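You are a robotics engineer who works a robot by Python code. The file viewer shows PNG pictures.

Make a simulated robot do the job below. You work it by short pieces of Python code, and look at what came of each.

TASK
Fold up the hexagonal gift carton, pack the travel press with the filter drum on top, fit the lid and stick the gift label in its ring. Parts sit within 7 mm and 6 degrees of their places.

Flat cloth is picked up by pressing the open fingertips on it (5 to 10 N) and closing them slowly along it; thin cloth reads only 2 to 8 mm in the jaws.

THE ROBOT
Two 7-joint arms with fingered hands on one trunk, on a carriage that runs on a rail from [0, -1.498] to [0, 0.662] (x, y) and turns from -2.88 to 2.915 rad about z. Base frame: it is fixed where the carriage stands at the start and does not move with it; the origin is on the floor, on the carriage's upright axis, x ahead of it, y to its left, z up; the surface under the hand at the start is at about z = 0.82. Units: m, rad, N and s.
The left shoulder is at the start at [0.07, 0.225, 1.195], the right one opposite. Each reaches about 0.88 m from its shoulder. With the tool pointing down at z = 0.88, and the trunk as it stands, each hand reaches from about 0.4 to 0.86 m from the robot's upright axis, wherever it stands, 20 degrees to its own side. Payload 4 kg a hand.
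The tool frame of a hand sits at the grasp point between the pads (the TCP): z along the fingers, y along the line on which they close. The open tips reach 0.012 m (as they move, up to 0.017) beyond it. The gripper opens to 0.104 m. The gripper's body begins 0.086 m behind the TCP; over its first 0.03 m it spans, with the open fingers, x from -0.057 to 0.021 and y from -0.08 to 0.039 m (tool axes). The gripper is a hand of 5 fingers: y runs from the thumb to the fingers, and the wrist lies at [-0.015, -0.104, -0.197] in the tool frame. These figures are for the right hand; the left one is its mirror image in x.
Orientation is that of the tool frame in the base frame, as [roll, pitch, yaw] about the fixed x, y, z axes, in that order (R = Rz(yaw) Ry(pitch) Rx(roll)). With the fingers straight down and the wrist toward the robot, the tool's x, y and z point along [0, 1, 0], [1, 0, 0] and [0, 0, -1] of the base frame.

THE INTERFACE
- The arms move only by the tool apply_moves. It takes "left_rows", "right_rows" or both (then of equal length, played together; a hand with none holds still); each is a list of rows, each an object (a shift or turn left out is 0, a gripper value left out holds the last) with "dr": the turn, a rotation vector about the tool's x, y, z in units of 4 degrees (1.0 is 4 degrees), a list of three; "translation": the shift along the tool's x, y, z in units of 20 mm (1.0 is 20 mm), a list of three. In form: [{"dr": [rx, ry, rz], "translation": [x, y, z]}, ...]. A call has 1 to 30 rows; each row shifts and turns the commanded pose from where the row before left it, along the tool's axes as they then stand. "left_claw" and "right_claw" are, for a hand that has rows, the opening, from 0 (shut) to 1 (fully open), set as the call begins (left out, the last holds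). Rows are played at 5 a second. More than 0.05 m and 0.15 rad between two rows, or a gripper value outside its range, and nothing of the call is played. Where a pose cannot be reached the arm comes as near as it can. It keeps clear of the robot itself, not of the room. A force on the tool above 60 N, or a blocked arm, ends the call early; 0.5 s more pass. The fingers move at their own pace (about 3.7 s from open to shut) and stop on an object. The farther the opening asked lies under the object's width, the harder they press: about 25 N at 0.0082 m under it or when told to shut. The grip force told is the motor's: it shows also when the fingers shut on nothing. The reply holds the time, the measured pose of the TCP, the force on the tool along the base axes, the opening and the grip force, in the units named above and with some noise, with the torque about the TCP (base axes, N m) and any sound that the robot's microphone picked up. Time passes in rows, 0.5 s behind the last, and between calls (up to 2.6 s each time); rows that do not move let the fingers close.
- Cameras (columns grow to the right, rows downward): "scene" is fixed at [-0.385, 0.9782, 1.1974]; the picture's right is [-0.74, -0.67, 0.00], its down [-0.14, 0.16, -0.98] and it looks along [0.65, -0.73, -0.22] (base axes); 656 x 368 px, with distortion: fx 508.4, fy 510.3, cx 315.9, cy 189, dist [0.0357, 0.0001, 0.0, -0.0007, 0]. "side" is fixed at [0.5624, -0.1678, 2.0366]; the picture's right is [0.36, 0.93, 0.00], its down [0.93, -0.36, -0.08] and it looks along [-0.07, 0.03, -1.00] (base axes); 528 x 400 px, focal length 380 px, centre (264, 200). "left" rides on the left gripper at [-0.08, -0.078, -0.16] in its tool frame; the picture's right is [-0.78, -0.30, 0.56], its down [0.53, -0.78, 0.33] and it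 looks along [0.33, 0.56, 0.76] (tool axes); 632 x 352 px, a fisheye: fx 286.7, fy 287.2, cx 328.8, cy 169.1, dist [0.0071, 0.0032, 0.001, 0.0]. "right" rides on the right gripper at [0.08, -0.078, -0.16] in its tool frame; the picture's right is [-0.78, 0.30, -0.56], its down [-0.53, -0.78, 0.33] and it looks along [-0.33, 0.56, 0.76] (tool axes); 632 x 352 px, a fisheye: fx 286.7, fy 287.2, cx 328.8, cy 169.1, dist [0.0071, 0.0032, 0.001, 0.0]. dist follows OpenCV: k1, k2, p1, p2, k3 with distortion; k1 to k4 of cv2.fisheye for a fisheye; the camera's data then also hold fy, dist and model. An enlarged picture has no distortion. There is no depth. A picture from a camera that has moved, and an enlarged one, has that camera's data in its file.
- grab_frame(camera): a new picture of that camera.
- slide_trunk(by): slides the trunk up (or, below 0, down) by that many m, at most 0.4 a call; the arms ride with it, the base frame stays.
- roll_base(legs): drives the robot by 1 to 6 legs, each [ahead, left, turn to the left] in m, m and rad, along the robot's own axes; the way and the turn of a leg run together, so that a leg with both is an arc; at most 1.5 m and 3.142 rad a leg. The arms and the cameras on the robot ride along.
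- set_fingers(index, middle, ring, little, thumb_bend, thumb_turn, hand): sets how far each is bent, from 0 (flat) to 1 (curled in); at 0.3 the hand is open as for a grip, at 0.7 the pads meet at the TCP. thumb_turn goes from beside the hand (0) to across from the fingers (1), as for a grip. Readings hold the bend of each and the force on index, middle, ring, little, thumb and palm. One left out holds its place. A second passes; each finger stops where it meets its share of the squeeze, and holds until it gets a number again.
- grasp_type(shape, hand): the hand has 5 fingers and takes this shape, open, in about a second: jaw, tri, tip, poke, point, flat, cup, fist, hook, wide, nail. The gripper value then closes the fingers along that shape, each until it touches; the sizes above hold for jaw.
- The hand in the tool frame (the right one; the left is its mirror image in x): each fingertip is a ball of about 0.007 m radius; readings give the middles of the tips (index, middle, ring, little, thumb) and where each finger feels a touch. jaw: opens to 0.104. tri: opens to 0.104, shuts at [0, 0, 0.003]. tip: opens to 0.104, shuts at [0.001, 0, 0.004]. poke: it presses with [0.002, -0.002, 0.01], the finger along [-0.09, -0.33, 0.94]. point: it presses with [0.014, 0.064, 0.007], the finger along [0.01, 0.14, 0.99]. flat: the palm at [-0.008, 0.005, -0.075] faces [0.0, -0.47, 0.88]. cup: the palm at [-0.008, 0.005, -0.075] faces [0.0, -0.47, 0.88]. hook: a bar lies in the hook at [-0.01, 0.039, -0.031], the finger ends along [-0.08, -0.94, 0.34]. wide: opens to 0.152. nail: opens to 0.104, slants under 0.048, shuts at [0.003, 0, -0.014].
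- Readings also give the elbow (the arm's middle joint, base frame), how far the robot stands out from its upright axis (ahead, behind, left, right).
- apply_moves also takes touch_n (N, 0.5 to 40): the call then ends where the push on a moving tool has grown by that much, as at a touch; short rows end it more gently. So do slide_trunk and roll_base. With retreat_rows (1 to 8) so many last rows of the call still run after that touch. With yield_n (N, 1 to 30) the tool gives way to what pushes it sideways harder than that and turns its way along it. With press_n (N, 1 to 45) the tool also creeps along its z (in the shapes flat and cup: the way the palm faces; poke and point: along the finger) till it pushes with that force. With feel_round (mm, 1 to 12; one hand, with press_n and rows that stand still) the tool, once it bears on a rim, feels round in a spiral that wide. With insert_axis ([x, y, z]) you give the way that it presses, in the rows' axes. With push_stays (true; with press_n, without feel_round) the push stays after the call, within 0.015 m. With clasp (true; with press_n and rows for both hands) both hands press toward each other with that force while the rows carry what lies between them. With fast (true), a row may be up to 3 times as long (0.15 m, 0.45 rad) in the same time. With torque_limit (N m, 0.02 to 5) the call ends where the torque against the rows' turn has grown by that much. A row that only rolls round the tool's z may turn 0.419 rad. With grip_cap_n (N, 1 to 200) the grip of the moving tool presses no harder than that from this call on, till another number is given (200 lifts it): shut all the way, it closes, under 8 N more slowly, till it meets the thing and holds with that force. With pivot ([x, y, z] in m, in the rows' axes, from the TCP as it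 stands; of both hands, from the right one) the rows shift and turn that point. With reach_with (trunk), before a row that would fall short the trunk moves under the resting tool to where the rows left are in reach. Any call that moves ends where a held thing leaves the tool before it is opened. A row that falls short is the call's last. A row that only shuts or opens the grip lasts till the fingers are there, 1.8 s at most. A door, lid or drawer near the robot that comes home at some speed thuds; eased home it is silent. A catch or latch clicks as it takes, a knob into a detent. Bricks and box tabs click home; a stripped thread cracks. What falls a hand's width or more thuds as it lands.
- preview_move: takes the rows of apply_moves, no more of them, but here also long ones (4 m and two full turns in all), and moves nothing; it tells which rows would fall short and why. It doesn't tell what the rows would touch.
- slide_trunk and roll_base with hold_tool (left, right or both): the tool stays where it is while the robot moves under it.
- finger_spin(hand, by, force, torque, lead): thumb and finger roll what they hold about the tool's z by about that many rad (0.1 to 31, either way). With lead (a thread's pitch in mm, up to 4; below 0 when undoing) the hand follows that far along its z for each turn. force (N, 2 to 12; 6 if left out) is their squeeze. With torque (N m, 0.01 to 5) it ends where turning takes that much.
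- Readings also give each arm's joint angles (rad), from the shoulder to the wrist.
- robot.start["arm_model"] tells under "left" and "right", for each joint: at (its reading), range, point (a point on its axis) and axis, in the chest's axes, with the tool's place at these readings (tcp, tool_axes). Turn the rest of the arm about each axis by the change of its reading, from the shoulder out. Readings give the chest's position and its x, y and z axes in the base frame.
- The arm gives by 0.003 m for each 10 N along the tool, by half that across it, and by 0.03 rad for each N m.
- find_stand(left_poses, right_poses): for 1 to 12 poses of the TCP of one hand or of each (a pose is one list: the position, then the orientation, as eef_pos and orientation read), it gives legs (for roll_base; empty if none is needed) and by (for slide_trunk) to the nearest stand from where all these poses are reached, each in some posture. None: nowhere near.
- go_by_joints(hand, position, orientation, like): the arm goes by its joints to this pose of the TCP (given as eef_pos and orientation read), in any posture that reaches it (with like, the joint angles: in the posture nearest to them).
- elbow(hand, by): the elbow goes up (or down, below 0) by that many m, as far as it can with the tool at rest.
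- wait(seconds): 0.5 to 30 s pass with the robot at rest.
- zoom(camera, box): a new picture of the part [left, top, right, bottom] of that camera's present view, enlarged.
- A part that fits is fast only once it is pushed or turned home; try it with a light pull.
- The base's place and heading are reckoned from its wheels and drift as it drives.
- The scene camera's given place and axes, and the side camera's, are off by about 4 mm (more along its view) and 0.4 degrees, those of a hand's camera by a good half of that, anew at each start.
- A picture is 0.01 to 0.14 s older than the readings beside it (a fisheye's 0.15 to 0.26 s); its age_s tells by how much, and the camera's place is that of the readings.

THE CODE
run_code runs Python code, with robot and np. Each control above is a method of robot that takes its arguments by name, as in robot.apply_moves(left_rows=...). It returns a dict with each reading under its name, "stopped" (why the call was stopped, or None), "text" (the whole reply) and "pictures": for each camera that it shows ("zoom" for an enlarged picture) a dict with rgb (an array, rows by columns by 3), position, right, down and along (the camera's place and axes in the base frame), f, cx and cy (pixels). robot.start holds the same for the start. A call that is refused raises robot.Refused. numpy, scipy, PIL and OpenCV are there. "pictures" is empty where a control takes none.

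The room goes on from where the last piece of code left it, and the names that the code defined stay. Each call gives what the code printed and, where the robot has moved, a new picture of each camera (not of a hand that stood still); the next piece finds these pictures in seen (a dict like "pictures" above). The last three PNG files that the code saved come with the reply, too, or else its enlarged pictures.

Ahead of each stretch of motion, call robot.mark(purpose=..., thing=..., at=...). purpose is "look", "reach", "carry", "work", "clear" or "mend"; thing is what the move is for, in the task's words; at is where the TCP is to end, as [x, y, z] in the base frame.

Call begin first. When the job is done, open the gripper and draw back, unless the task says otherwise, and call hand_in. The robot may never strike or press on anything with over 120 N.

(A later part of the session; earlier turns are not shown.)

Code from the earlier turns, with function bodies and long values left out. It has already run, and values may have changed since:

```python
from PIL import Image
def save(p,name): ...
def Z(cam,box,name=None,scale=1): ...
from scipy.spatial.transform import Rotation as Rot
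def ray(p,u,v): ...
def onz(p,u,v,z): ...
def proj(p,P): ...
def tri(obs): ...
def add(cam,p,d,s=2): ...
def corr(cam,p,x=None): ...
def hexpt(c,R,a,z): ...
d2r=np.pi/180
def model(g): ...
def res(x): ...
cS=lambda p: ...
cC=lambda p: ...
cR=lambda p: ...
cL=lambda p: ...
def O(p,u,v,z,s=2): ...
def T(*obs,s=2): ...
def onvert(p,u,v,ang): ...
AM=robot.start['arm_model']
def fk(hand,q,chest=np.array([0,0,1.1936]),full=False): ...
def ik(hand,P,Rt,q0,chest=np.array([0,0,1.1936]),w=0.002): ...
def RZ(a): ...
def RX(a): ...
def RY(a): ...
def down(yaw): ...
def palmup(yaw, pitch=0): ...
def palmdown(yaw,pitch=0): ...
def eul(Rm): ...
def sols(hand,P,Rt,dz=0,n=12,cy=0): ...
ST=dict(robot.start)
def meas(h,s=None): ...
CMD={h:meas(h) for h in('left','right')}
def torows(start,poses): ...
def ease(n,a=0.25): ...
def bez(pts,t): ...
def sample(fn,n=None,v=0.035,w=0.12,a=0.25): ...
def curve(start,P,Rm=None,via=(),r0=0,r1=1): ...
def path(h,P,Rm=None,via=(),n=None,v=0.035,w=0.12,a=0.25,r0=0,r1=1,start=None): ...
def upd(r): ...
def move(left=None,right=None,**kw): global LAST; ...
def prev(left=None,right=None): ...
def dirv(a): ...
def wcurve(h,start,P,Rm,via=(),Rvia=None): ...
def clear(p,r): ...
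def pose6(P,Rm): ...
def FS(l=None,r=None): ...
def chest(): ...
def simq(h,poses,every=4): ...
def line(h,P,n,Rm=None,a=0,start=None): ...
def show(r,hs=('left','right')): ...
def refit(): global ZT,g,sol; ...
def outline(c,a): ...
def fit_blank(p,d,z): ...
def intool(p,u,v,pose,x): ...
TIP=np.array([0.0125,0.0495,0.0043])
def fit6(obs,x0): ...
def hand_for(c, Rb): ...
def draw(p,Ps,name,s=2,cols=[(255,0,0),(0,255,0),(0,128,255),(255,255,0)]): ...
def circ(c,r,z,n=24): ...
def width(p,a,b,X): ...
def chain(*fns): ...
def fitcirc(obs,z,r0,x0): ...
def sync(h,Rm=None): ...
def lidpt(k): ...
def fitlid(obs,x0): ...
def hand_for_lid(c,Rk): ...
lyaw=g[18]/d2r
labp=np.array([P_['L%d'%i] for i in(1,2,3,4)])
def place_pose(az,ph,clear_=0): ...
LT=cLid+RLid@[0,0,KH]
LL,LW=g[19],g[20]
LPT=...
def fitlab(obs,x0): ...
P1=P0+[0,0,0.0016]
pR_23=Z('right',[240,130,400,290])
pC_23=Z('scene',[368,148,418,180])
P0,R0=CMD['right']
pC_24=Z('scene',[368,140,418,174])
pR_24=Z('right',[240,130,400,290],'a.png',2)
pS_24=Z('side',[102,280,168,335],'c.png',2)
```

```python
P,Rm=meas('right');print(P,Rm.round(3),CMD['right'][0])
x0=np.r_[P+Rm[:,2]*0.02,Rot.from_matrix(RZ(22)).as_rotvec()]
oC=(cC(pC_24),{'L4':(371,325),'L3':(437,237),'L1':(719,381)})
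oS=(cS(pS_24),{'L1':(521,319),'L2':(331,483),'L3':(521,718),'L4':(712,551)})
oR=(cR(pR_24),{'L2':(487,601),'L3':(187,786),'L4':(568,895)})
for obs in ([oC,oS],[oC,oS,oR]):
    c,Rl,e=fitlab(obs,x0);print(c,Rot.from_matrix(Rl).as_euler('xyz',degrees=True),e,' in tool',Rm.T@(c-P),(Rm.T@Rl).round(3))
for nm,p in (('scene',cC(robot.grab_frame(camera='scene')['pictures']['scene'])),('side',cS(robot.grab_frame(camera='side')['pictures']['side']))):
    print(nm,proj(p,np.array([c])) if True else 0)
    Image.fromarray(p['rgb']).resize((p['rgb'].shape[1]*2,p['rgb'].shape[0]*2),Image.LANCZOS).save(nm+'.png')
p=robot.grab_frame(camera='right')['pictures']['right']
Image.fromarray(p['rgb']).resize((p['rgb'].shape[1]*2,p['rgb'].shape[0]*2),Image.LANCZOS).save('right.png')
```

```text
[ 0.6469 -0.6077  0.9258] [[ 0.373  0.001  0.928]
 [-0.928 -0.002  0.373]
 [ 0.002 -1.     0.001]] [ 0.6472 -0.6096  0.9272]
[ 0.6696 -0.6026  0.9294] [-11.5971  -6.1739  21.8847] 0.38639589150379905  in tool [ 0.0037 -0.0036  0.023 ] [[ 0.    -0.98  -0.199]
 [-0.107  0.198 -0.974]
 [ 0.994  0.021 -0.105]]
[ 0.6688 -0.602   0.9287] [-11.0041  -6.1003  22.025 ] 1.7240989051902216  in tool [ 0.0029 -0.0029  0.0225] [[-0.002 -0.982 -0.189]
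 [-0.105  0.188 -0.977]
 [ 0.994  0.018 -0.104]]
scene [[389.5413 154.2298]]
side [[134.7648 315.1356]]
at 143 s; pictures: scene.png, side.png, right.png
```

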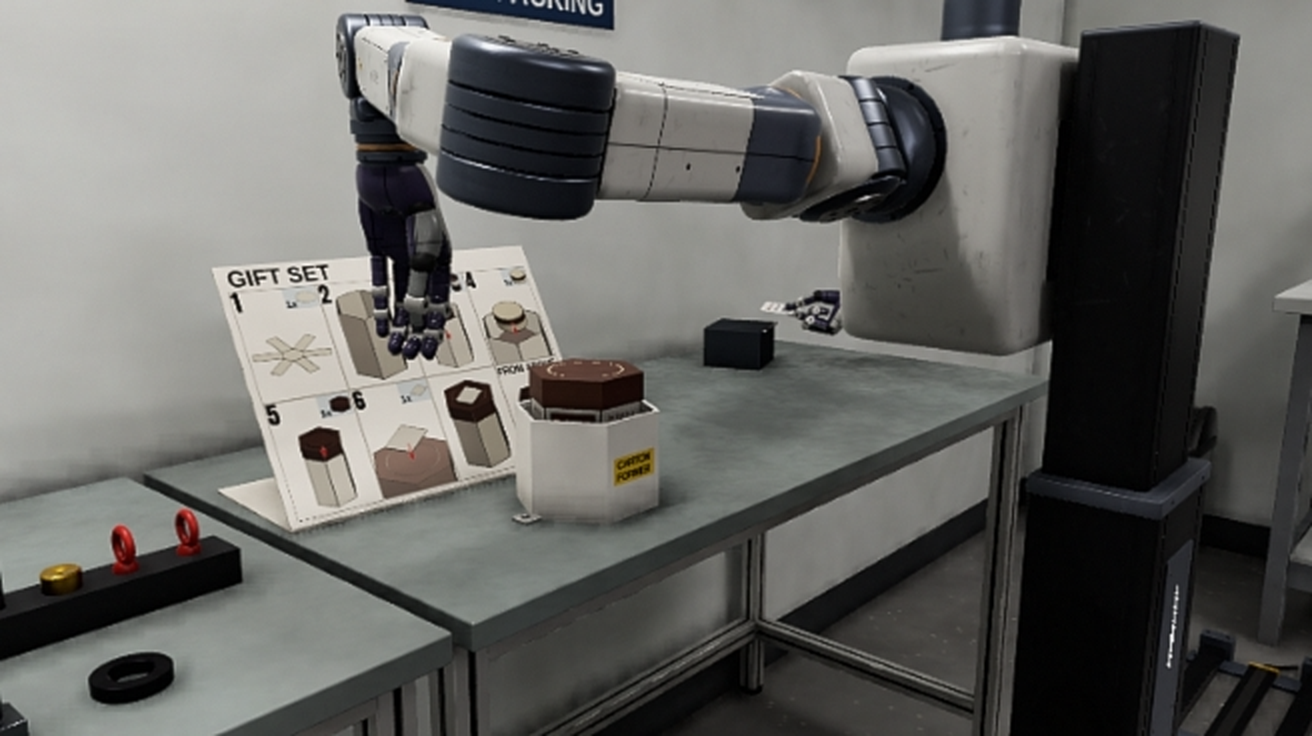

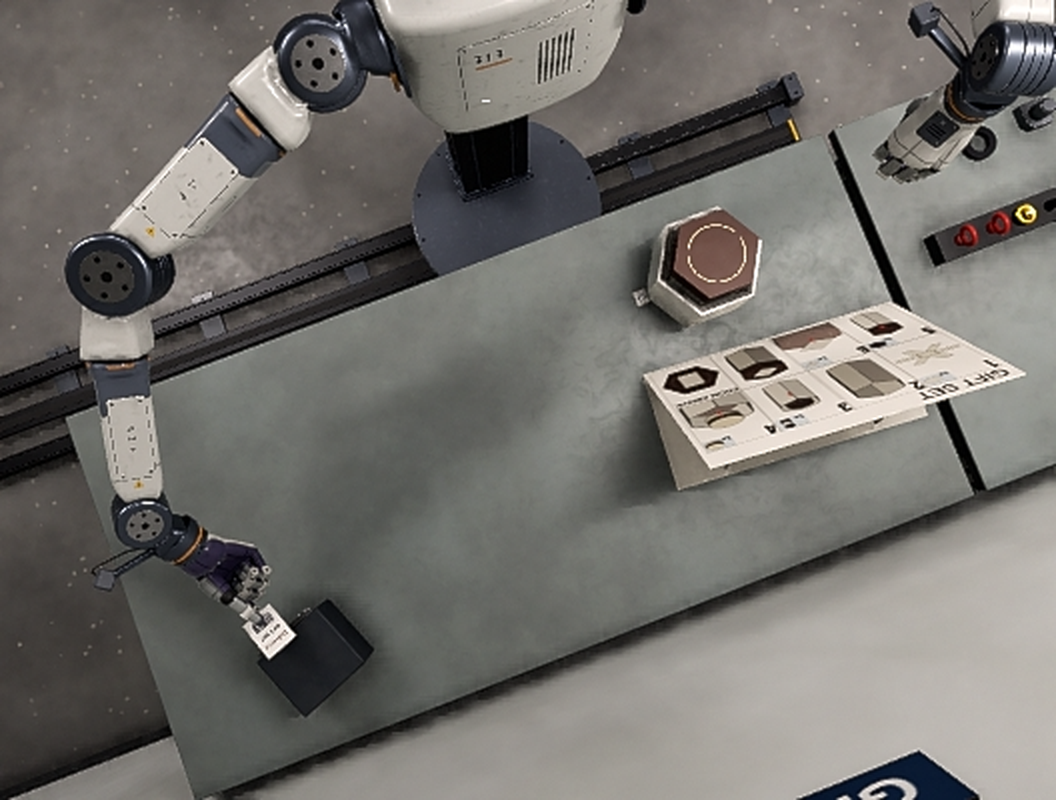

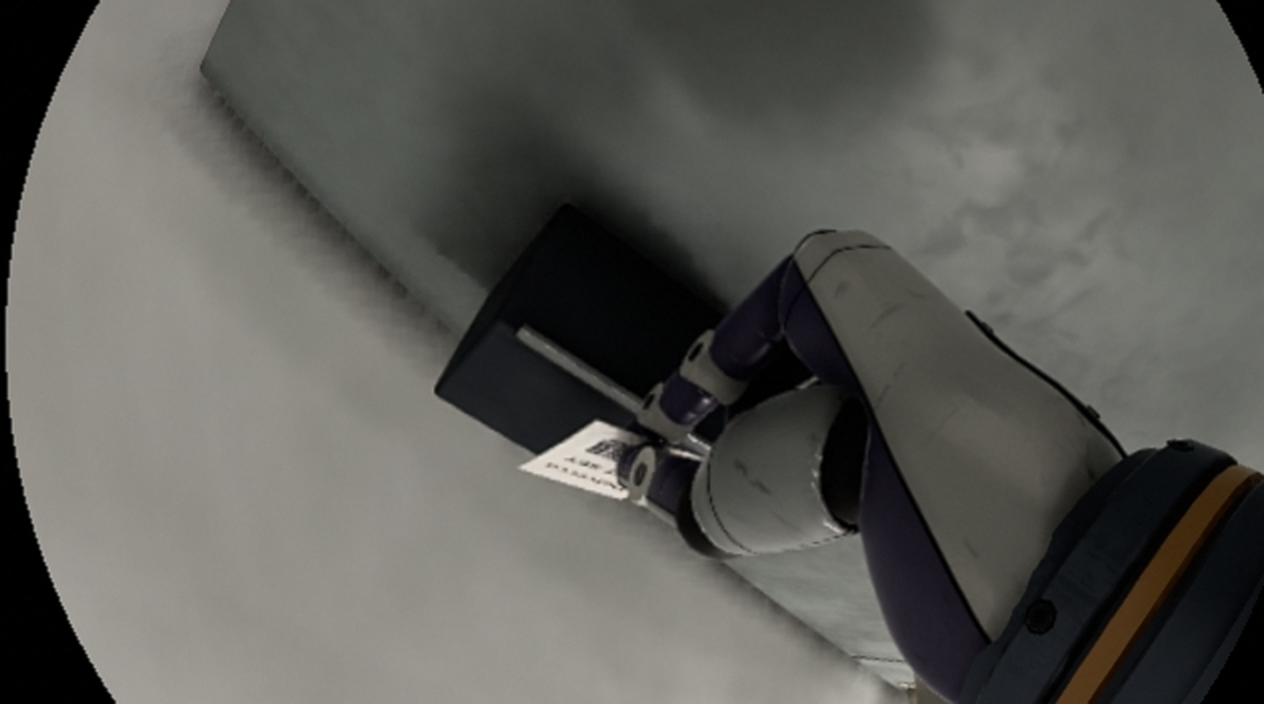

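```python
c,Rl,e=fitlab([oC,oS],x0)
P,Rm=meas('right');Rm=CMD['right'][1]
ct=Rm.T@(c-P);Rt=Rm.T@Rl
print(ct,Rt.round(3))
print(np.array(AM['right']['range']).T,np.array(AM['left']['range']).T, chest())
def lab_pose(az,slope,clear_=0,ct=None,Rt_=None):
    ct=globals()['ct'] if ct is None else ct;Rt_=Rt if Rt_ is None else Rt_
    RL=RZ(az)@RY(slope);far=LT+LL/2*dirv(az)+[0,0,clear_]
    cc=far-RL[:,0]*LL/2;R=RL@Rt_.T
    return cc-R@ct,R
for sl in (26,30):
  for dz in (0.0144,0.11,0.2):
    Pp,Rp=lab_pose(60,sl)
    s=sols('right',Pp,Rp,dz,n=10)
    print(sl,dz,Pp.round(4))
    for m,q,el in s[:3]: print('   ',round(m,2),q.round(2),el.round(2))
print('left')
tipP=LT+0.022*dirv(60)+[0,0,0.0078]
for yaw in (-90,-120):
  for up in (34,20,10):
    for dz in (0.0144,0.11,0.2):
        R=down(yaw)@RX(up);Pl=tipP-R@TIP
        s=sols('left',Pl,R,dz,n=6)
        print(yaw,up,dz,[(round(m,2),q.round(2).tolist(),el.round(2).tolist()) for m,q,el in s[:1]])
print(ST['left_joint angles'])
print(LAST['text'])
```

```text
[ 0.0038 -0.0036  0.023 ] [[ 0.001 -0.98  -0.201]
 [-0.108  0.2   -0.974]
 [ 0.994  0.023 -0.105]]
[[-1.1519 -0.4014 -2.5656  0.0349 -2.8623 -2.0071 -3.002 ]
 [ 2.9671  2.5656  2.5656  2.5133  2.8623  2.0071  3.002 ]] [[-1.1519 -0.4014 -2.5656  0.0349 -2.8623 -2.0071 -3.002 ]
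 [ 2.9671  2.5656  2.5656  2.5133  2.8623  2.0071  3.002 ]] [ 0.0005 -0.0002  1.2083]
26 0.0144 [0.3821 0.1776 0.996 ]
    0.49 [ 1.55  0.09 -1.61  1.96 -1.79  1.18  0.98] [ 0.41 -0.24  1.2 ]
    0.49 [ 1.64  0.08 -1.68  1.96 -1.74  1.1   1.  ] [ 0.41 -0.23  1.23]
26 0.11 [0.3821 0.1776 0.996 ]
    0.43 [ 1.59  0.02 -1.94  1.9   1.23 -0.87 -2.06] [ 0.41 -0.21  1.3 ]
    0.0 [ 0.14 -0.4  -0.72  1.9   0.05 -1.96  3.  ] [ 0.13 -0.08  1.  ]
    0.0 [ 0.15 -0.4  -0.72  1.9   0.05 -1.96  3.  ] [ 0.13 -0.08  1.  ]
26 0.2 [0.3821 0.1776 0.996 ]
    0.52 [ 0.87  0.12 -1.53  1.77 -2.34  1.26  0.69] [ 0.33 -0.24  1.18]
    0.51 [ 1.    0.11 -1.65  1.77 -2.27  1.17  0.78] [ 0.35 -0.24  1.21]
    0.51 [ 0.85  0.11 -1.51  1.77 -2.35  1.28  0.67] [ 0.33 -0.24  1.17]
30 0.0144 [0.383  0.1791 0.9993]
    0.42 [ 1.86  0.01 -1.84  1.9  -1.5   0.93  0.96] [ 0.4  -0.21  1.3 ]
    0.17 [ 0.98 -0.08 -1.11  1.9  -2.13  1.84  0.73] [ 0.36 -0.18  1.03]
    0.01 [ 2.55 -0.39 -2.35  1.9   0.07  0.3  -0.16] [ 0.26 -0.08  1.46]
30 0.11 [0.383  0.1791 0.9993]
    0.46 [ 1.37  0.06 -1.71  1.85 -1.93  1.17  0.93] [ 0.4  -0.22  1.23]
    0.38 [ 0.87  0.02 -1.28  1.85 -2.25  1.63  0.67] [ 0.33 -0.21  1.09]
    0.26 [ 0.73 -0.04 -1.16  1.85 -2.38  1.75  0.56] [ 0.3  -0.19  1.06]
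30 0.2 [0.383  0.1791 0.9993]
    0.48 [ 0.95  0.08 -1.56  1.73  0.9  -1.29 -2.42] [ 0.35 -0.23  1.2 ]
    0.48 [ 0.9   0.08 -1.51  1.73  0.87 -1.33 -2.46] [ 0.34 -0.23  1.18]
    0.47 [ 0.84  0.07 -1.45  1.73 -2.32  1.38  0.64] [ 0.32 -0.23  1.17]
left
-90 34 0.0144 [(np.float64(0.17), [1.17, 0.97, -1.01, 2.19, -1.61, 1.84, 2.73], [0.26, 0.49, 1.14])]
-90 34 0.11 [(np.float64(0.35), [1.17, 1.02, -1.35, 2.17, 1.36, -1.54, -0.45], [0.25, 0.5, 1.23])]
-90 34 0.2 [(np.float64(0.24), [0.44, 0.77, -0.7, 2.06, 0.93, -1.76, -0.7], [0.19, 0.45, 1.17])]
-90 20 0.0144 [(np.float64(0.34), [2.13, 1.15, -2.18, 2.17, 1.9, -1.15, -0.69], [0.21, 0.53, 1.28])]
-90 20 0.11 [(np.float64(0.37), [0.72, 1.09, -0.84, 2.14, 1.43, -1.48, -0.68], [0.19, 0.52, 1.19])]
-90 20 0.2 [(np.float64(0.19), [0.15, 0.59, -0.23, 2.03, -2.2, 1.81, 2.12], [0.13, 0.41, 1.12])]
-90 10 0.0144 [(np.float64(0.38), [1.58, 1.31, -1.59, 2.14, 1.9, -1.22, -0.81], [0.18, 0.55, 1.21])]
-90 10 0.11 [(np.float64(0.42), [0.47, 1.11, -0.59, 2.09, 1.53, -1.4, -0.85], [0.16, 0.52, 1.17])]
-90 10 0.2 [(np.float64(0.55), [0.22, 0.93, -0.47, 1.97, 1.32, -1.38, -1.0], [0.13, 0.49, 1.19])]
-120 34 0.0144 [(np.float64(0.35), [1.54, 1.02, -1.45, 2.16, -1.49, 1.63, 2.2], [0.27, 0.5, 1.2])]
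-120 34 0.11 [(np.float64(0.37), [1.39, 1.01, -1.6, 2.14, 1.44, -1.44, -0.96], [0.26, 0.5, 1.27])]
-120 34 0.2 [(np.float64(0.45), [0.76, 0.91, -1.11, 2.04, 1.11, -1.56, -1.09], [0.23, 0.48, 1.24])]
-120 20 0.0144 [(np.float64(0.47), [1.75, 1.1, -1.74, 2.04, -1.23, 1.41, 1.95], [0.24, 0.52, 1.23])]
-120 20 0.11 [(np.float64(0.5), [1.07, 1.07, -1.22, 2.01, -1.55, 1.48, 1.94], [0.23, 0.51, 1.22])]
-120 20 0.2 [(np.float64(0.61), [1.24, 1.03, -1.69, 1.9, -1.58, 1.15, 1.87], [0.25, 0.51, 1.33])]
-120 10 0.0144 [(np.float64(0.25), [-0.74, 2.31, 0.44, 1.95, -0.61, 1.0, 1.43], [0.24, 0.47, 1.37])]
-120 10 0.11 [(np.float64(0.61), [1.16, 1.11, -1.36, 1.9, -1.33, 1.37, 1.76], [0.23, 0.52, 1.24])]
-120 10 0.2 [(np.float64(0.73), [1.21, 1.05, -1.68, 1.78, -1.34, 1.12, 1.64], [0.24, 0.51, 1.33])]
[1.143, 1.625, -0.916, 2.028, 1.723, -1.728, -0.62]
time_s: 142.6
left_eef_pos: [0.3406, 0.4683, 1.0616]
left_orientation: [-2.54, 0.003, 0.524]
left_contact_force: [0.1, -0.7, -0.2]
left_torque: [0.03, 0.01, -0.03]
left_opening: 0.0155
left_finger_force: 0.1
left_shape: fingers
left_bend: [0.39, 0.39, 0.39, 0.38, 1.0, 0.84]
left_finger forces: [0.0, 0.0, 0.0, 0.0, 0.1, 0.0]
left_fingertips: [[-0.0067, 0.047, 0.0042], [0.0112, 0.0482, 0.0023], [0.0267, 0.048, -0.0006], [0.0425, 0.0491, -0.0146], [-0.0037, 0.023, -0.012]]
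left_joint angles: [1.143, 1.625, -0.916, 2.028, 1.723, -1.728, -0.62]
left_elbow: [0.0695, 0.5654, 1.2189]
right_eef_pos: [0.6469, -0.6077, 0.9258]
right_orientation: [-1.57, -0.002, -1.189]
right_contact_force: [-0.6, 0.5, 0.2]
right_torque: [0.02, -0.01, 0.0]
right_opening: 0.0
right_finger_force: 15.9
right_shape: tip
right_bend: [0.7, 1.0, 1.0, 1.0, 0.7, 1.0]
right_finger forces: [14.5, 0.0, 0.0, 0.0, 14.6, 0.0]
right_fingertips: [[0.0028, 0.0032, 0.0032], [-0.0092, -0.0026, -0.0581], [-0.026, -0.0053, -0.0652], [-0.0366, -0.0058, -0.0702], [0.0009, -0.0056, 0.0017]]
right_touch: [[0.0016, -0.0007, 0.0031], -, -, -, [0.0005, -0.0012, 0.003]]
right_joint angles: [1.084, 1.225, -1.473, 0.873, -0.445, 0.707, -1.407]
right_elbow: [0.1893, -0.5373, 1.1478]
right joints allow a turn about the tool's z of: [0.349, -1.222]
trunk travel left (down, up): [-0.701, 0.239]
robot x, y, heading: [-0.002, -0.0006, -0.001]
stands out: [0.663, 0.228, 0.882, 1.718]
chest position: [0.0005, -0.0002, 1.2083]
chest axes: [[1.0, 0.0, 0.0001], [0.0, 1.0, 0.0], [-0.0001, 0.0, 1.0]]
at 143 s; pictures: none, as the robot has not moved
```

```python
SL=28
Pp,Rp=lab_pose(60,SL)
Ph=Pp+[0,0,0.015]
P0,R0=CMD['right']
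base=RZ(0)@np.array([[0,-1,0],[0,0,-1],[1,0,0.]]).T
e0=Rot.from_matrix(R0@base.T).as_euler('ZYX',degrees=True);e1=Rot.from_matrix(Rp@base.T).as_euler('ZYX',degrees=True);print(e0,e1)
def sm(t,a,b):
    u=np.clip((t-a)/(b-a),0,1);return u*u*(3-2*u)
def fnR(t):
    yw=e0[0]+(e1[0]-e0[0])*sm(t,0.0,0.75);u=sm(t,0.03,0.6)
    return bez([P0,[0.63,-0.60,1.03],[0.39,0.06,1.08],Ph],t),RZ(yw)@RY(e0[1]+(e1[1]-e0[1])*u)@RX(e0[2]+(e1[2]-e0[2])*u)@base
pr=sample(fnR,v=0.04,w=0.12,a=0.25);print(len(pr))
simq('right',pr,2)
prev(right=pr)
for p,r in pr[:8]: print((p+r@(ct+Rt@LPT['L4'])).round(3),(p+r@(ct+Rt@LPT['L3'])).round(3))
RLf=down(-120)@RX(20)
tipH=LT+0.060*dirv(60)+[0,0,0.05]
pl=path('left',tipH-RLf@TIP,RLf,n=len(pr))
simq('left',pl,4)
prev(left=pl,right=pr)
```

```text
[21.9668  0.      0.    ] [61.5918 34.0222 12.4227]
29
0 [ 0.647 -0.609  0.93 ] [ 1.09  1.23 -1.48  0.88 -0.45  0.71 -1.4 ] 0.0 [[0.189, -0.539, 1.149], [0.458, -0.669, 1.034]]
2 [ 0.641 -0.599  0.948] [ 1.14  1.29 -1.5   0.98 -0.51  0.7  -1.33] 0.0 [[0.175, -0.546, 1.162], [0.454, -0.662, 1.054]]
4 [ 0.626 -0.565  0.97 ] [ 1.25  1.37 -1.55  1.17 -0.71  0.72 -1.12] 0.0 [[0.154, -0.554, 1.18], [0.45, -0.637, 1.088]]
6 [ 0.603 -0.507  0.991] [ 1.36  1.43 -1.56  1.39 -0.97  0.83 -0.84] 0.0 [[0.137, -0.559, 1.194], [0.449, -0.592, 1.13]]
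8 [ 0.575 -0.435  1.009] [ 1.45  1.44 -1.55  1.61 -1.18  0.99 -0.57] 0.0 [[0.134, -0.56, 1.201], [0.451, -0.528, 1.17]]
10 [ 0.548 -0.361  1.021] [ 1.51  1.4  -1.53  1.79 -1.29  1.13 -0.35] 0.0 [[0.147, -0.557, 1.205], [0.451, -0.456, 1.199]]
12 [ 0.522 -0.287  1.031] [ 1.57  1.32 -1.53  1.93 -1.34  1.23 -0.15] 0.0 [[0.175, -0.549, 1.209], [0.448, -0.381, 1.22]]
14 [ 0.496 -0.212  1.037] [ 1.6   1.19 -1.53  2.05 -1.37  1.28  0.05] 0.0 [[0.215, -0.534, 1.214], [0.438, -0.304, 1.233]]
16 [ 0.471 -0.138  1.042] [ 1.63  1.03 -1.53  2.14 -1.4   1.28  0.24] 0.0 [[0.261, -0.507, 1.22], [0.422, -0.23, 1.239]]
18 [ 0.446 -0.062  1.043] [ 1.64  0.84 -1.54  2.19 -1.45  1.25  0.44] 0.0 [[0.312, -0.465, 1.226], [0.402, -0.157, 1.241]]
20 [0.423 0.013 1.042] [ 1.65  0.61 -1.55  2.18 -1.53  1.22  0.66] 0.0 [[0.36, -0.402, 1.233], [0.38, -0.082, 1.239]]
22 [0.402 0.085 1.036] [ 1.66  0.37 -1.57  2.11 -1.6   1.21  0.84] 0.0 [[0.394, -0.329, 1.236], [0.359, -0.01, 1.234]]
24 [0.389 0.138 1.027] [ 1.65  0.2  -1.59  2.02 -1.64  1.2   0.93] 0.0 [[0.407, -0.273, 1.234], [0.346, 0.042, 1.225]]
26 [0.384 0.169 1.017] [ 1.64  0.1  -1.6   1.96 -1.67  1.19  0.96] 0.0 [[0.41, -0.24, 1.229], [0.341, 0.073, 1.215]]
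28 [0.383 0.178 1.013] [ 1.63  0.07 -1.61  1.93 -1.69  1.18  0.97] 0.0 [[0.411, -0.23, 1.227], [0.34, 0.083, 1.21]]
right_rows 29 max step 0.03962336358996638 0.08755260312162513
every row is in reach
right fingertips at the last pose, as now bent (base frame): [[0.389, 0.181, 1.004], [0.357, 0.144, 1.044], [0.341, 0.15, 1.054], [0.331, 0.153, 1.059], [0.389, 0.184, 1.013]]
[ 0.689 -0.572  0.932] [ 0.705 -0.614  0.941]
[ 0.687 -0.569  0.94 ] [ 0.703 -0.611  0.949]
[ 0.683 -0.561  0.95 ] [ 0.699 -0.603  0.959]
[ 0.675 -0.546  0.96 ] [ 0.693 -0.587  0.968]
[ 0.665 -0.524  0.969] [ 0.685 -0.565  0.977]
[ 0.653 -0.497  0.977] [ 0.675 -0.537  0.985]
[ 0.638 -0.463  0.985] [ 0.662 -0.502  0.991]
[ 0.622 -0.426  0.991] [ 0.648 -0.463  0.996]
0 [0.34  0.469 1.06 ] [ 1.14  1.64 -0.92  2.03  1.73 -1.7  -0.63] 0.0 [[0.069, 0.565, 1.222], [0.365, 0.458, 1.282]]
4 [0.348 0.456 1.059] [ 1.14  1.6  -0.92  2.04  1.74 -1.71 -0.67] 0.0 [[0.08, 0.565, 1.217], [0.371, 0.447, 1.281]]
8 [0.364 0.425 1.056] [ 1.15  1.51 -0.91  2.04  1.76 -1.73 -0.75] 0.0 [[0.108, 0.563, 1.205], [0.386, 0.421, 1.279]]
12 [0.381 0.392 1.053] [ 1.16  1.41 -0.91  2.04  1.78 -1.75 -0.84] 0.0 [[0.141, 0.557, 1.191], [0.404, 0.394, 1.276]]
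16 [0.399 0.358 1.05 ] [ 1.18  1.29 -0.91  2.02  1.79 -1.78 -0.94] 0.0 [[0.175, 0.548, 1.178], [0.422, 0.366, 1.272]]
20 [0.417 0.325 1.047] [ 1.19  1.18 -0.92  1.99  1.8  -1.8  -1.05] 0.0 [[0.209, 0.533, 1.166], [0.442, 0.339, 1.269]]
24 [0.431 0.298 1.045] [ 1.2   1.09 -0.93  1.95  1.81 -1.82 -1.15] 0.0 [[0.235, 0.518, 1.158], [0.459, 0.315, 1.266]]
28 [0.436 0.288 1.044] [ 1.21  1.06 -0.94  1.94  1.81 -1.83 -1.19] 0.0 [[0.244, 0.513, 1.155], [0.465, 0.308, 1.265]]
left_rows 29 max step 0.009473129508890055 0.04928462921004022
right_rows 29 max step 0.03962336358996638 0.08755260312162513
every row is in reach
left fingertips at the last pose, as now bent (base frame): [[0.41, 0.254, 1.023], [0.424, 0.244, 1.023], [0.437, 0.235, 1.026], [0.448, 0.222, 1.039], [0.421, 0.268, 1.047]]
right fingertips at the last pose, as now bent (base frame): [[0.389, 0.181, 1.004], [0.357, 0.144, 1.044], [0.341, 0.15, 1.054], [0.331, 0.153, 1.059], [0.389, 0.184, 1.013]]
at 143 s; pictures: scene, side
```

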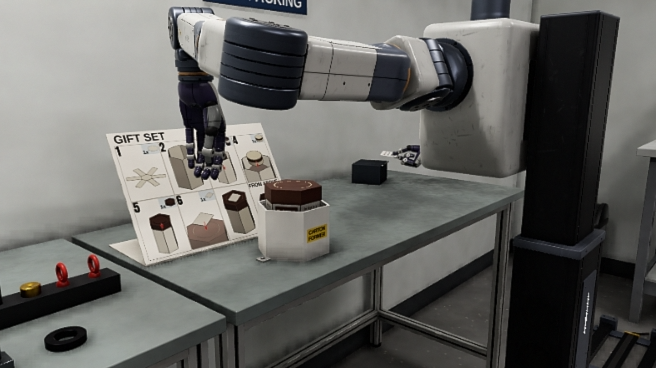

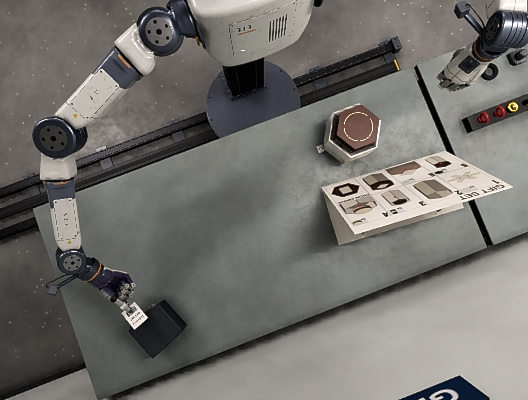

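```python
sync('left',meas('left')[1])
TIP2=np.array([0.003,0.0485,0.004])
pl=path('left',tipH-RLf@TIP2,RLf,n=len(pr))
robot.mark(purpose='carry',thing='gift label',at=[float(v) for v in Pp])
r=move(left=pl,right=pr)
pC_25=Z('scene',[250,140,345,218],'c.png',2)
pS_25=Z('side',[320,95,395,165],'s.png',2)
pR_25=Z('right',[240,130,400,290],'r.png',2)
```

```text
t 148.7 stopped: None
left joints allow a turn about the tool's z of: [2.269, -1.92] | right joints allow a turn about the tool's z of: [3.142, -1.396] | trunk travel left (down, up): [-0.701, 0.239] | chest position: [0.0002, -0.0006, 1.205]
left pos [0.4438 0.2848 1.0435] err [-0.2  1.9  0.3] rot err deg [-0.06  0.3   0.03]
    orientation: [-2.796, 0.004, -0.523] | contact_force: [0.3, 1.0, 0.2] | torque: [0.0, -0.03, -0.01] | opening: 0.0155 | finger_force: 0.0 | shape: fingers | bend: [0.39, 0.39, 0.39, 0.38, 1.0, 0.84] | finger forces: [0.0, 0.0, 0.1, 0.1, 0.1, 0.0] | fingertips: [[-0.0067, 0.047, 0.0042], [0.0112, 0.0482, 0.0023], [0.0267, 0.048, -0.0006], [0.0425, 0.0491, -0.0146], [-0.0037, 0.023, -0.012]] | joint angles: [1.222, 1.025, -0.942, 1.909, 1.801, -1.838, -1.183] | elbow: [0.2537, 0.5054, 1.1527]
right pos [0.3853 0.1815 1.0095] err [ 2.7  3.2 -3.1] rot err deg [-0.21 -0.15 -0.53]
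    orientation: [-2.177, 0.175, -0.628] | contact_force: [0.8, -0.1, -0.5] | torque: [0.03, -0.05, 0.0] | opening: 0.0 | finger_force: 16.3 | shape: tip | bend: [0.7, 1.0, 1.0, 1.0, 0.7, 1.0] | finger forces: [14.5, 0.1, 0.0, 0.1, 14.5, 0.0] | fingertips: [[0.0028, 0.0032, 0.0032], [-0.0092, -0.0026, -0.0581], [-0.026, -0.0053, -0.0652], [-0.0366, -0.0058, -0.0702], [0.0005, -0.006, 0.002]] | touch: [[0.0027, -0.0011, 0.0036], -, -, -, [0.0025, -0.0024, 0.003]] | joint angles: [1.662, 0.061, -1.642, 1.913, -1.667, 1.15, 0.972] | elbow: [0.4069, -0.2253, 1.2356]
at 149 s; pictures: scene, right, left, side, c.png, s.png, r.png
```

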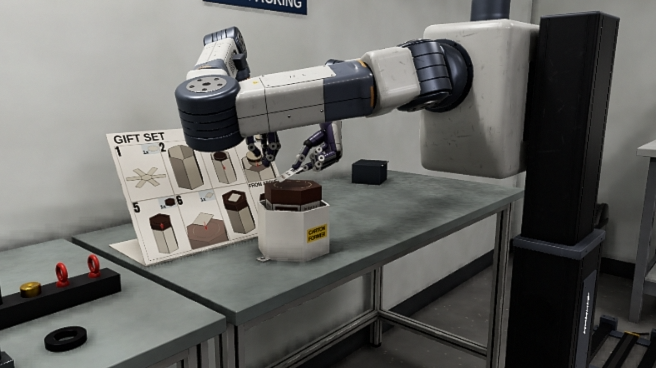

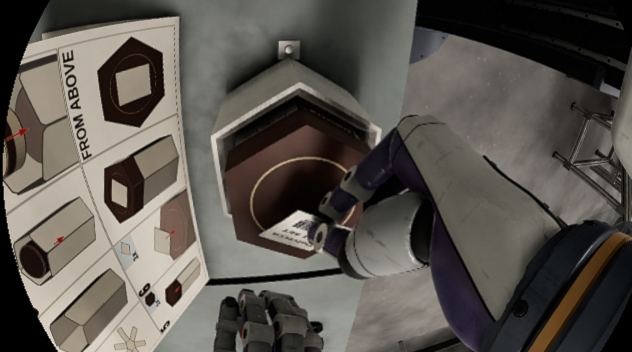

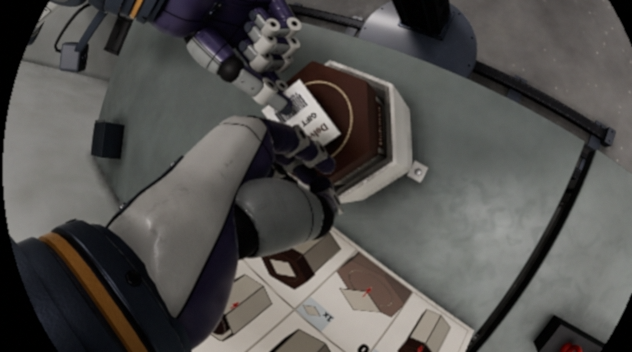

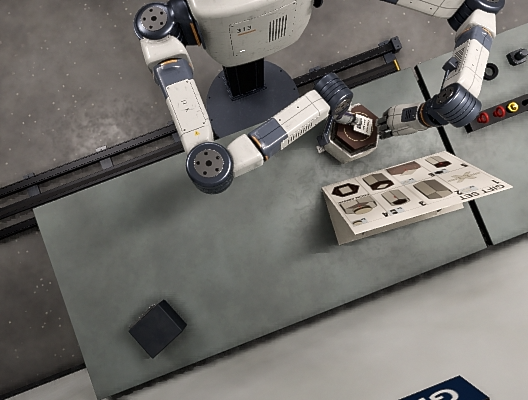

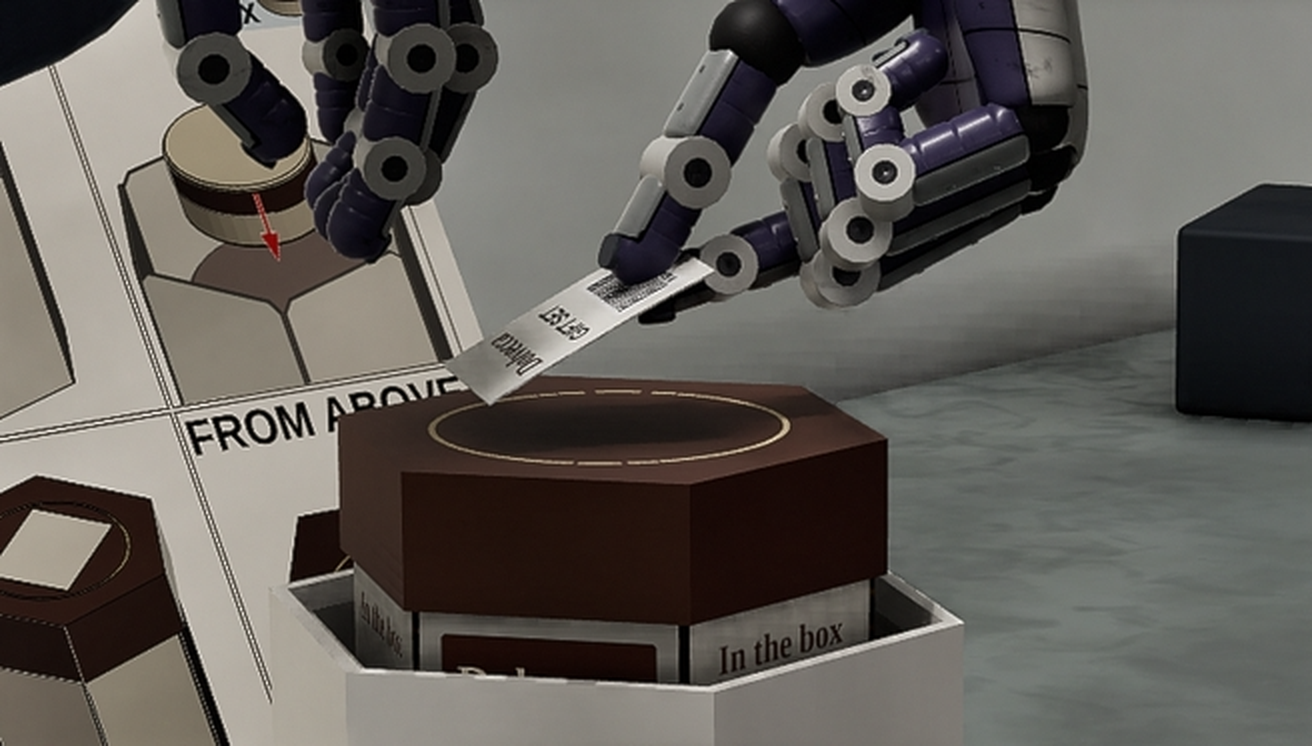

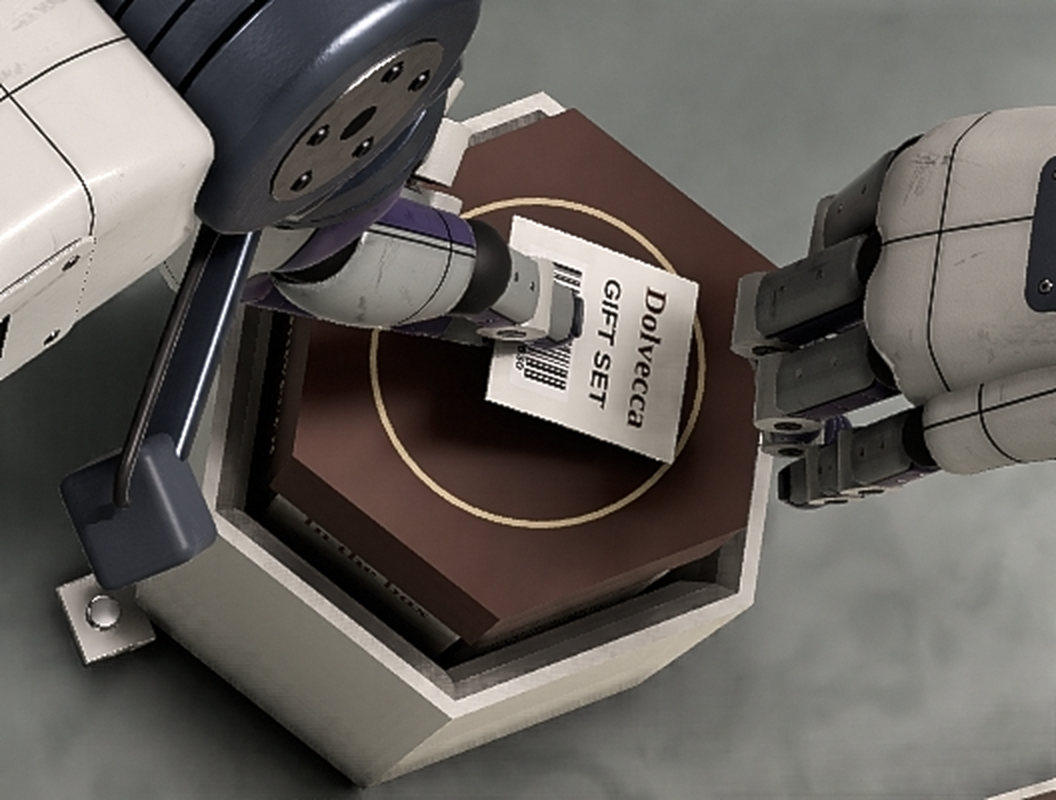

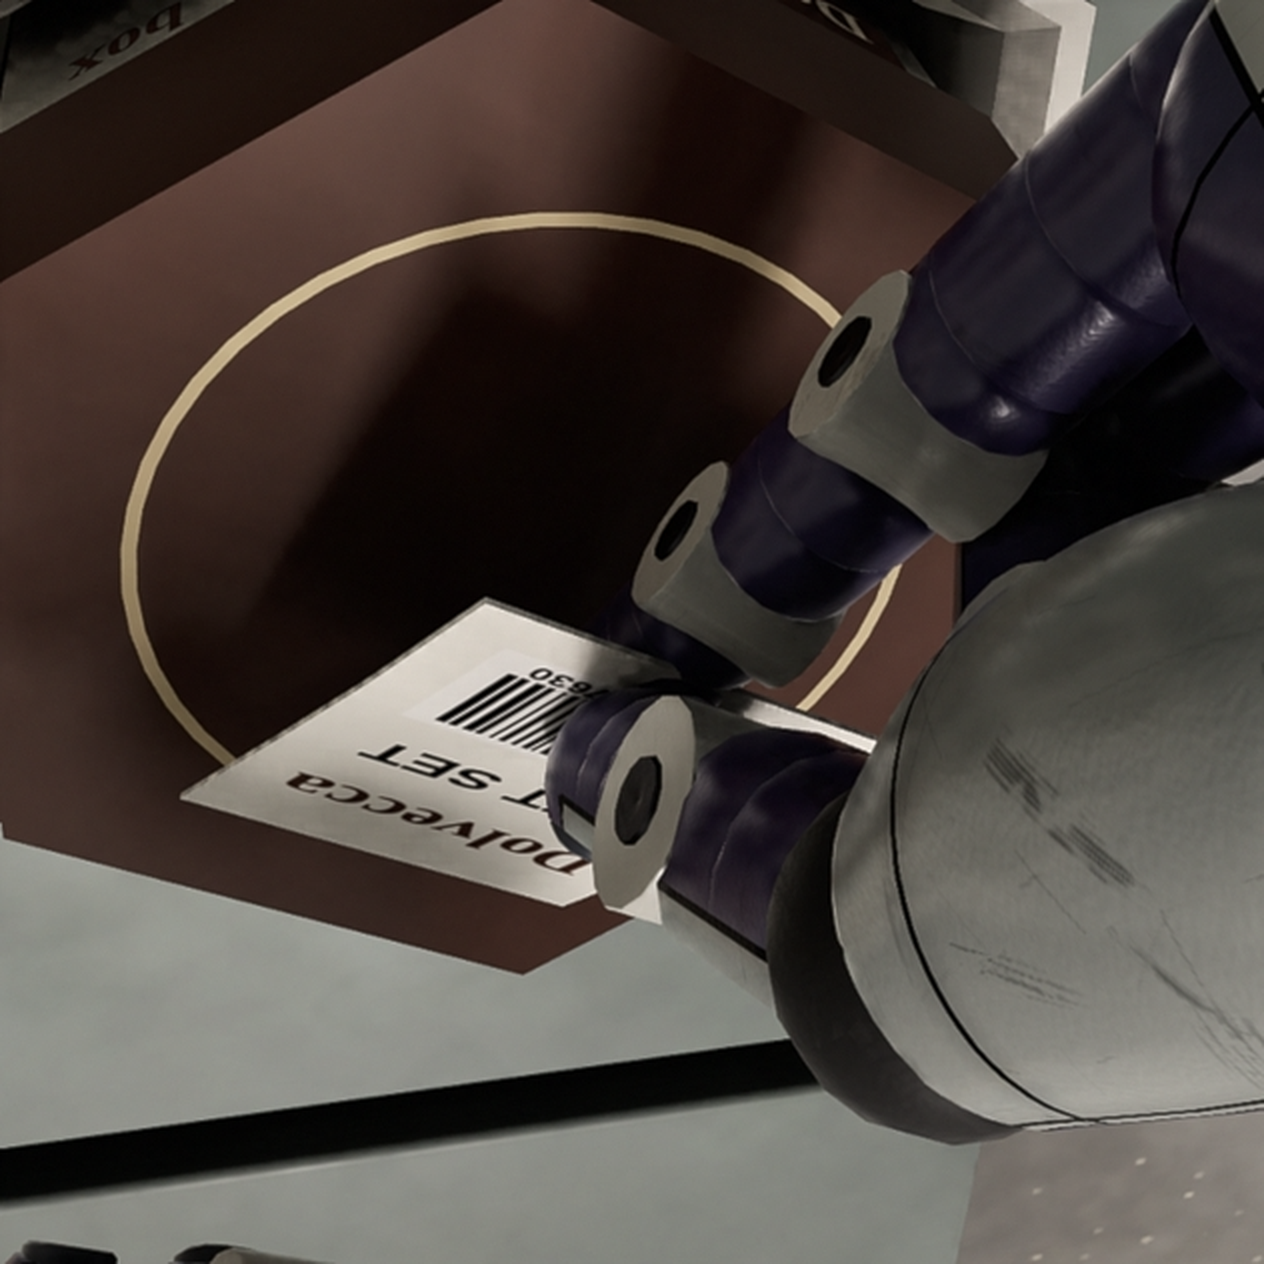

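```python
oS=(cS(pS_25),{'L1':(514,216),'L2':(485,399),'L3':(672,462),'L4':(699,284)})
oC=(cC(pC_25),{'L4':(489,404),'L3':(445,364),'L1':(716,269)})
P,Rm=meas('right')
c,Rl,e=fitlab([oC,oS],np.r_[P+Rm@ct,Rot.from_matrix(Rm@Rt).as_rotvec()]);print(c,Rot.from_matrix(Rl).as_euler('xyz',degrees=True),e,Rm.T@(c-P),(Rm.T@Rl).round(3))
for k in LPT: print(k,(RZ(60).T@(c+Rl@LPT[k]-LT)*1000).round(1))
for k in oC[1]:
    t=T((oC[0],*oC[1][k]),(oS[0],*oS[1][k]));print(k,t)
lab=[c+Rl@LPT[k] for k in ['L1','L2','L3','L4','L1']]
tgt=[LT+RZ(60)@LPT[k] for k in ['L1','L2','L3','L4','L1']]
hexl=[LT+0.057/np.cos(30*d2r)*dirv(30+60*i) for i in range(7)]
draw(oS[0],[np.array(lab),np.array(tgt),np.array(hexl),circ(LT,0.041,LT[2])],'s.png')
draw(oC[0],[np.array(lab),np.array(tgt),np.array(hexl),circ(LT,0.041,LT[2])],'c.png')
pcard=Z('right',[70,20,210,160],'r.png',1)
```

```text
[0.3984 0.1975 0.9992] [-0.4301 27.5197 59.2739] 0.3621133590669401 [ 0.003  -0.0036  0.0226] [[ 0.    -0.979 -0.203]
 [-0.118  0.202 -0.972]
 [ 0.993  0.024 -0.115]]
L1 [-19.2  23.1  40.2]
L2 [-19.6 -22.9  40.5]
L3 [ 34.  -23.6  12.6]
L4 [34.4 22.5 12.3]
L4 (array([0.3922, 0.2324, 0.9849]), [3.4559633978109125e-05, 3.45596339781124e-05])
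L3 (array([0.4315, 0.2088, 0.9857]), [6.423786523688839e-05, 6.423786523699513e-05])
L1 (array([0.3652, 0.1861, 1.013 ]), [5.812736363597281e-05, 5.812736363611341e-05])
at 149 s; pictures: s.png, c.png, r.png
```

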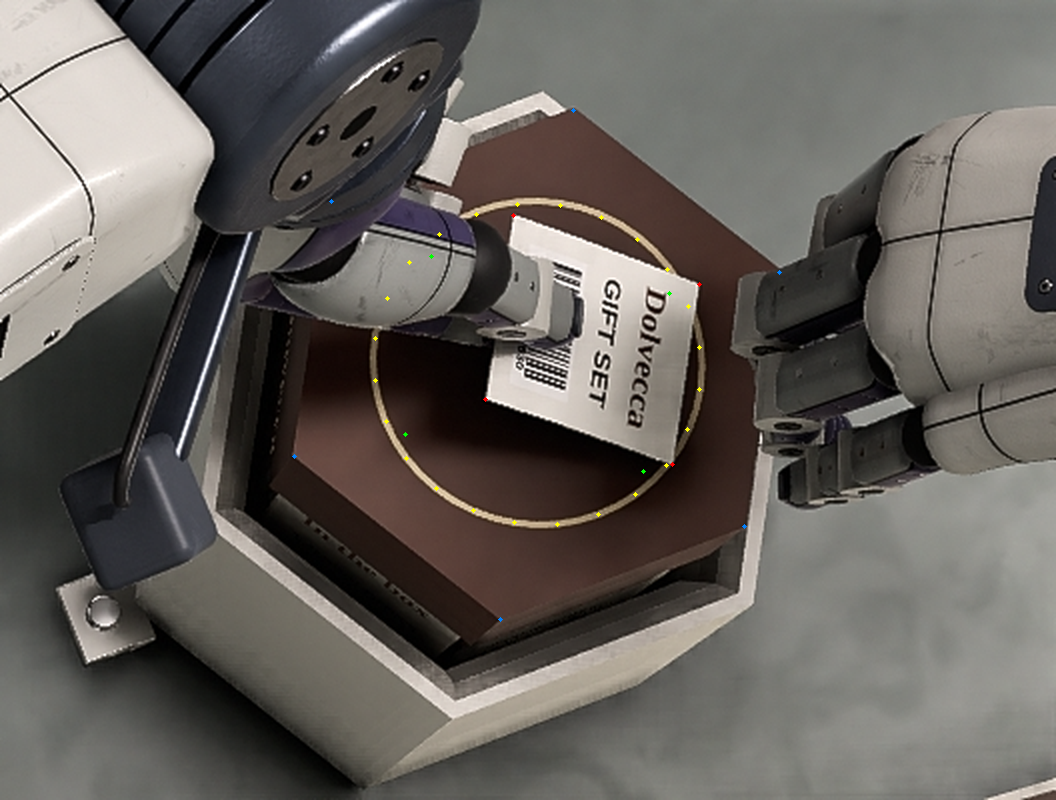

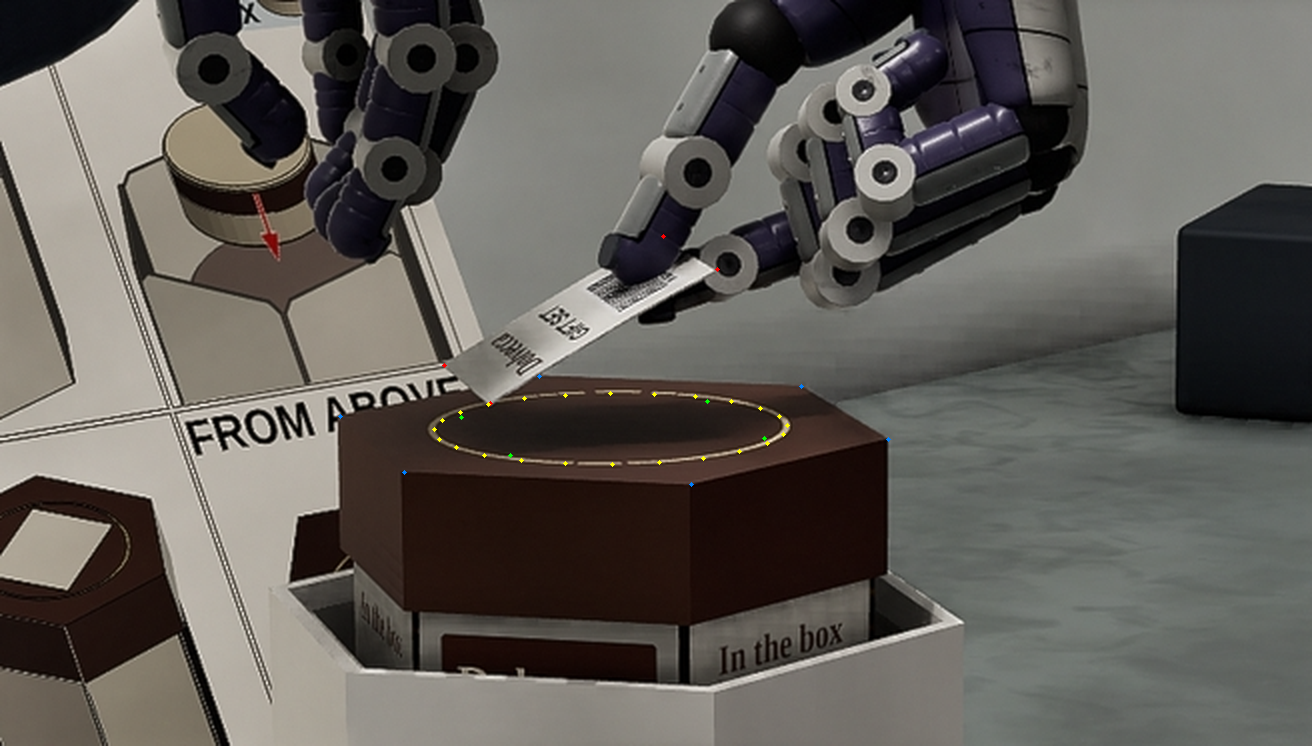

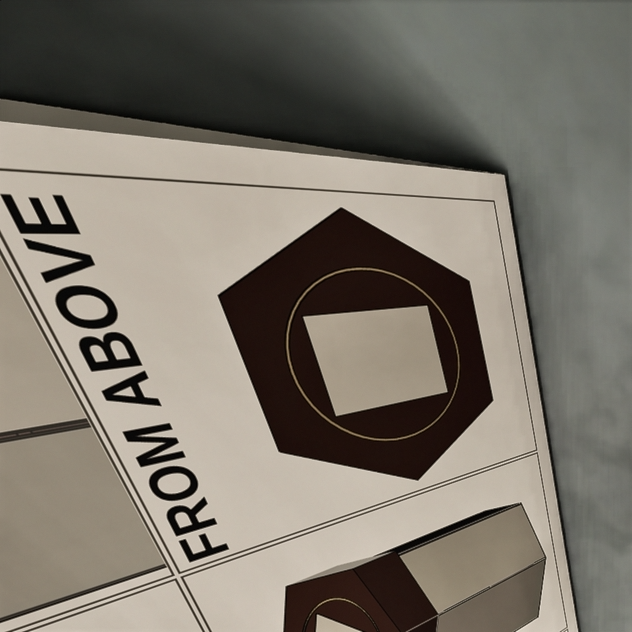

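```python
def LF(P): return (RZ(60).T@(np.array(P)-LT)*1000).round(1)
def WF(x,y,z): return LT+RZ(60)@np.array([x,y,z])/1000
def onlat(p,u,v,lat):
    o,d=ray(p,u/2,v/2);n=dirv(150);s=((LT+n*lat/1000-o)@n)/(d@n);return LF(o+s*d)
pc=oC[0]
for nm,u,v,lat in [('idx bottom',655,322,-2),('idx dip',730,296,-5),('knuckle',840,308,10),('knuckle',840,308,28),('thumb front',600,255,0),('thumb ip',640,165,0),('L idx tip bottom',365,262,9),('L idx tip c',355,232,9),('L mid dip',443,175,-9),('L mid pip',497,55,-9)]:
    print(nm,onlat(pc,u,v,lat))
Pl,Rl_=meas('left')
for t in ST['left_fingertips']: print(LF(Pl+Rl_@np.array(t)))
for up in (0,-8):
    R=down(-120)@RX(up)
    ps=path('left',WF(30,0,22)-R@TIP2,R,n=8)
    simq('left',ps,8);prev(left=ps)
```

```text
idx bottom [-11.6  -2.   23.9]
idx dip [-30.8  -5.   28.5]
knuckle [-53.   10.   26.9]
knuckle [-47.1  28.   30.3]
thumb front [ 2.   0.  40.8]
thumb ip [-7.8 -0.  61.3]
L idx tip bottom [59.4  9.  43.8]
L idx tip c [61.5  9.  50.7]
L mid dip [36.7 -9.  59.9]
L mid pip [23.5 -9.  87. ]
[62.9 10.8 50.8]
[61.2 -7.1 52.1]
[ 60.4 -22.6  54.9]
[ 54.6 -38.4  67.6]
[80.   7.8 74.2]
0 [0.443 0.282 1.041] [ 1.21  1.03 -0.94  1.91  1.81 -1.83 -1.19] 0.0 [[0.252, 0.507, 1.15], [0.473, 0.304, 1.262]]
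7 [0.431 0.261 0.999] [ 1.04  1.05 -0.91  1.8   2.01 -1.7  -1.34] 0.0 [[0.233, 0.512, 1.124], [0.496, 0.344, 1.196]]
left_rows 8 max step 0.008543165640936158 0.05817764173314443
every row is in reach
left fingertips at the last pose, as now bent (base frame): [[0.402, 0.224, 0.995], [0.416, 0.214, 0.996], [0.43, 0.206, 0.999], [0.443, 0.197, 1.014], [0.416, 0.244, 1.011]]
0 [0.443 0.282 1.041] [ 1.21  1.03 -0.94  1.9   1.81 -1.83 -1.19] 0.0 [[0.252, 0.507, 1.15], [0.474, 0.305, 1.261]]
7 [0.431 0.261 0.992] [ 0.99  1.05 -0.89  1.71  2.11 -1.7  -1.42] 0.0 [[0.229, 0.512, 1.116], [0.51, 0.367, 1.173]]
left_rows 8 max step 0.009532619066165158 0.08144869842640212
every row is in reach
left fingertips at the last pose, as now bent (base frame): [[0.402, 0.224, 0.995], [0.416, 0.214, 0.996], [0.43, 0.207, 0.999], [0.444, 0.2, 1.014], [0.417, 0.246, 1.007]]
at 149 s; pictures: scene, side
```

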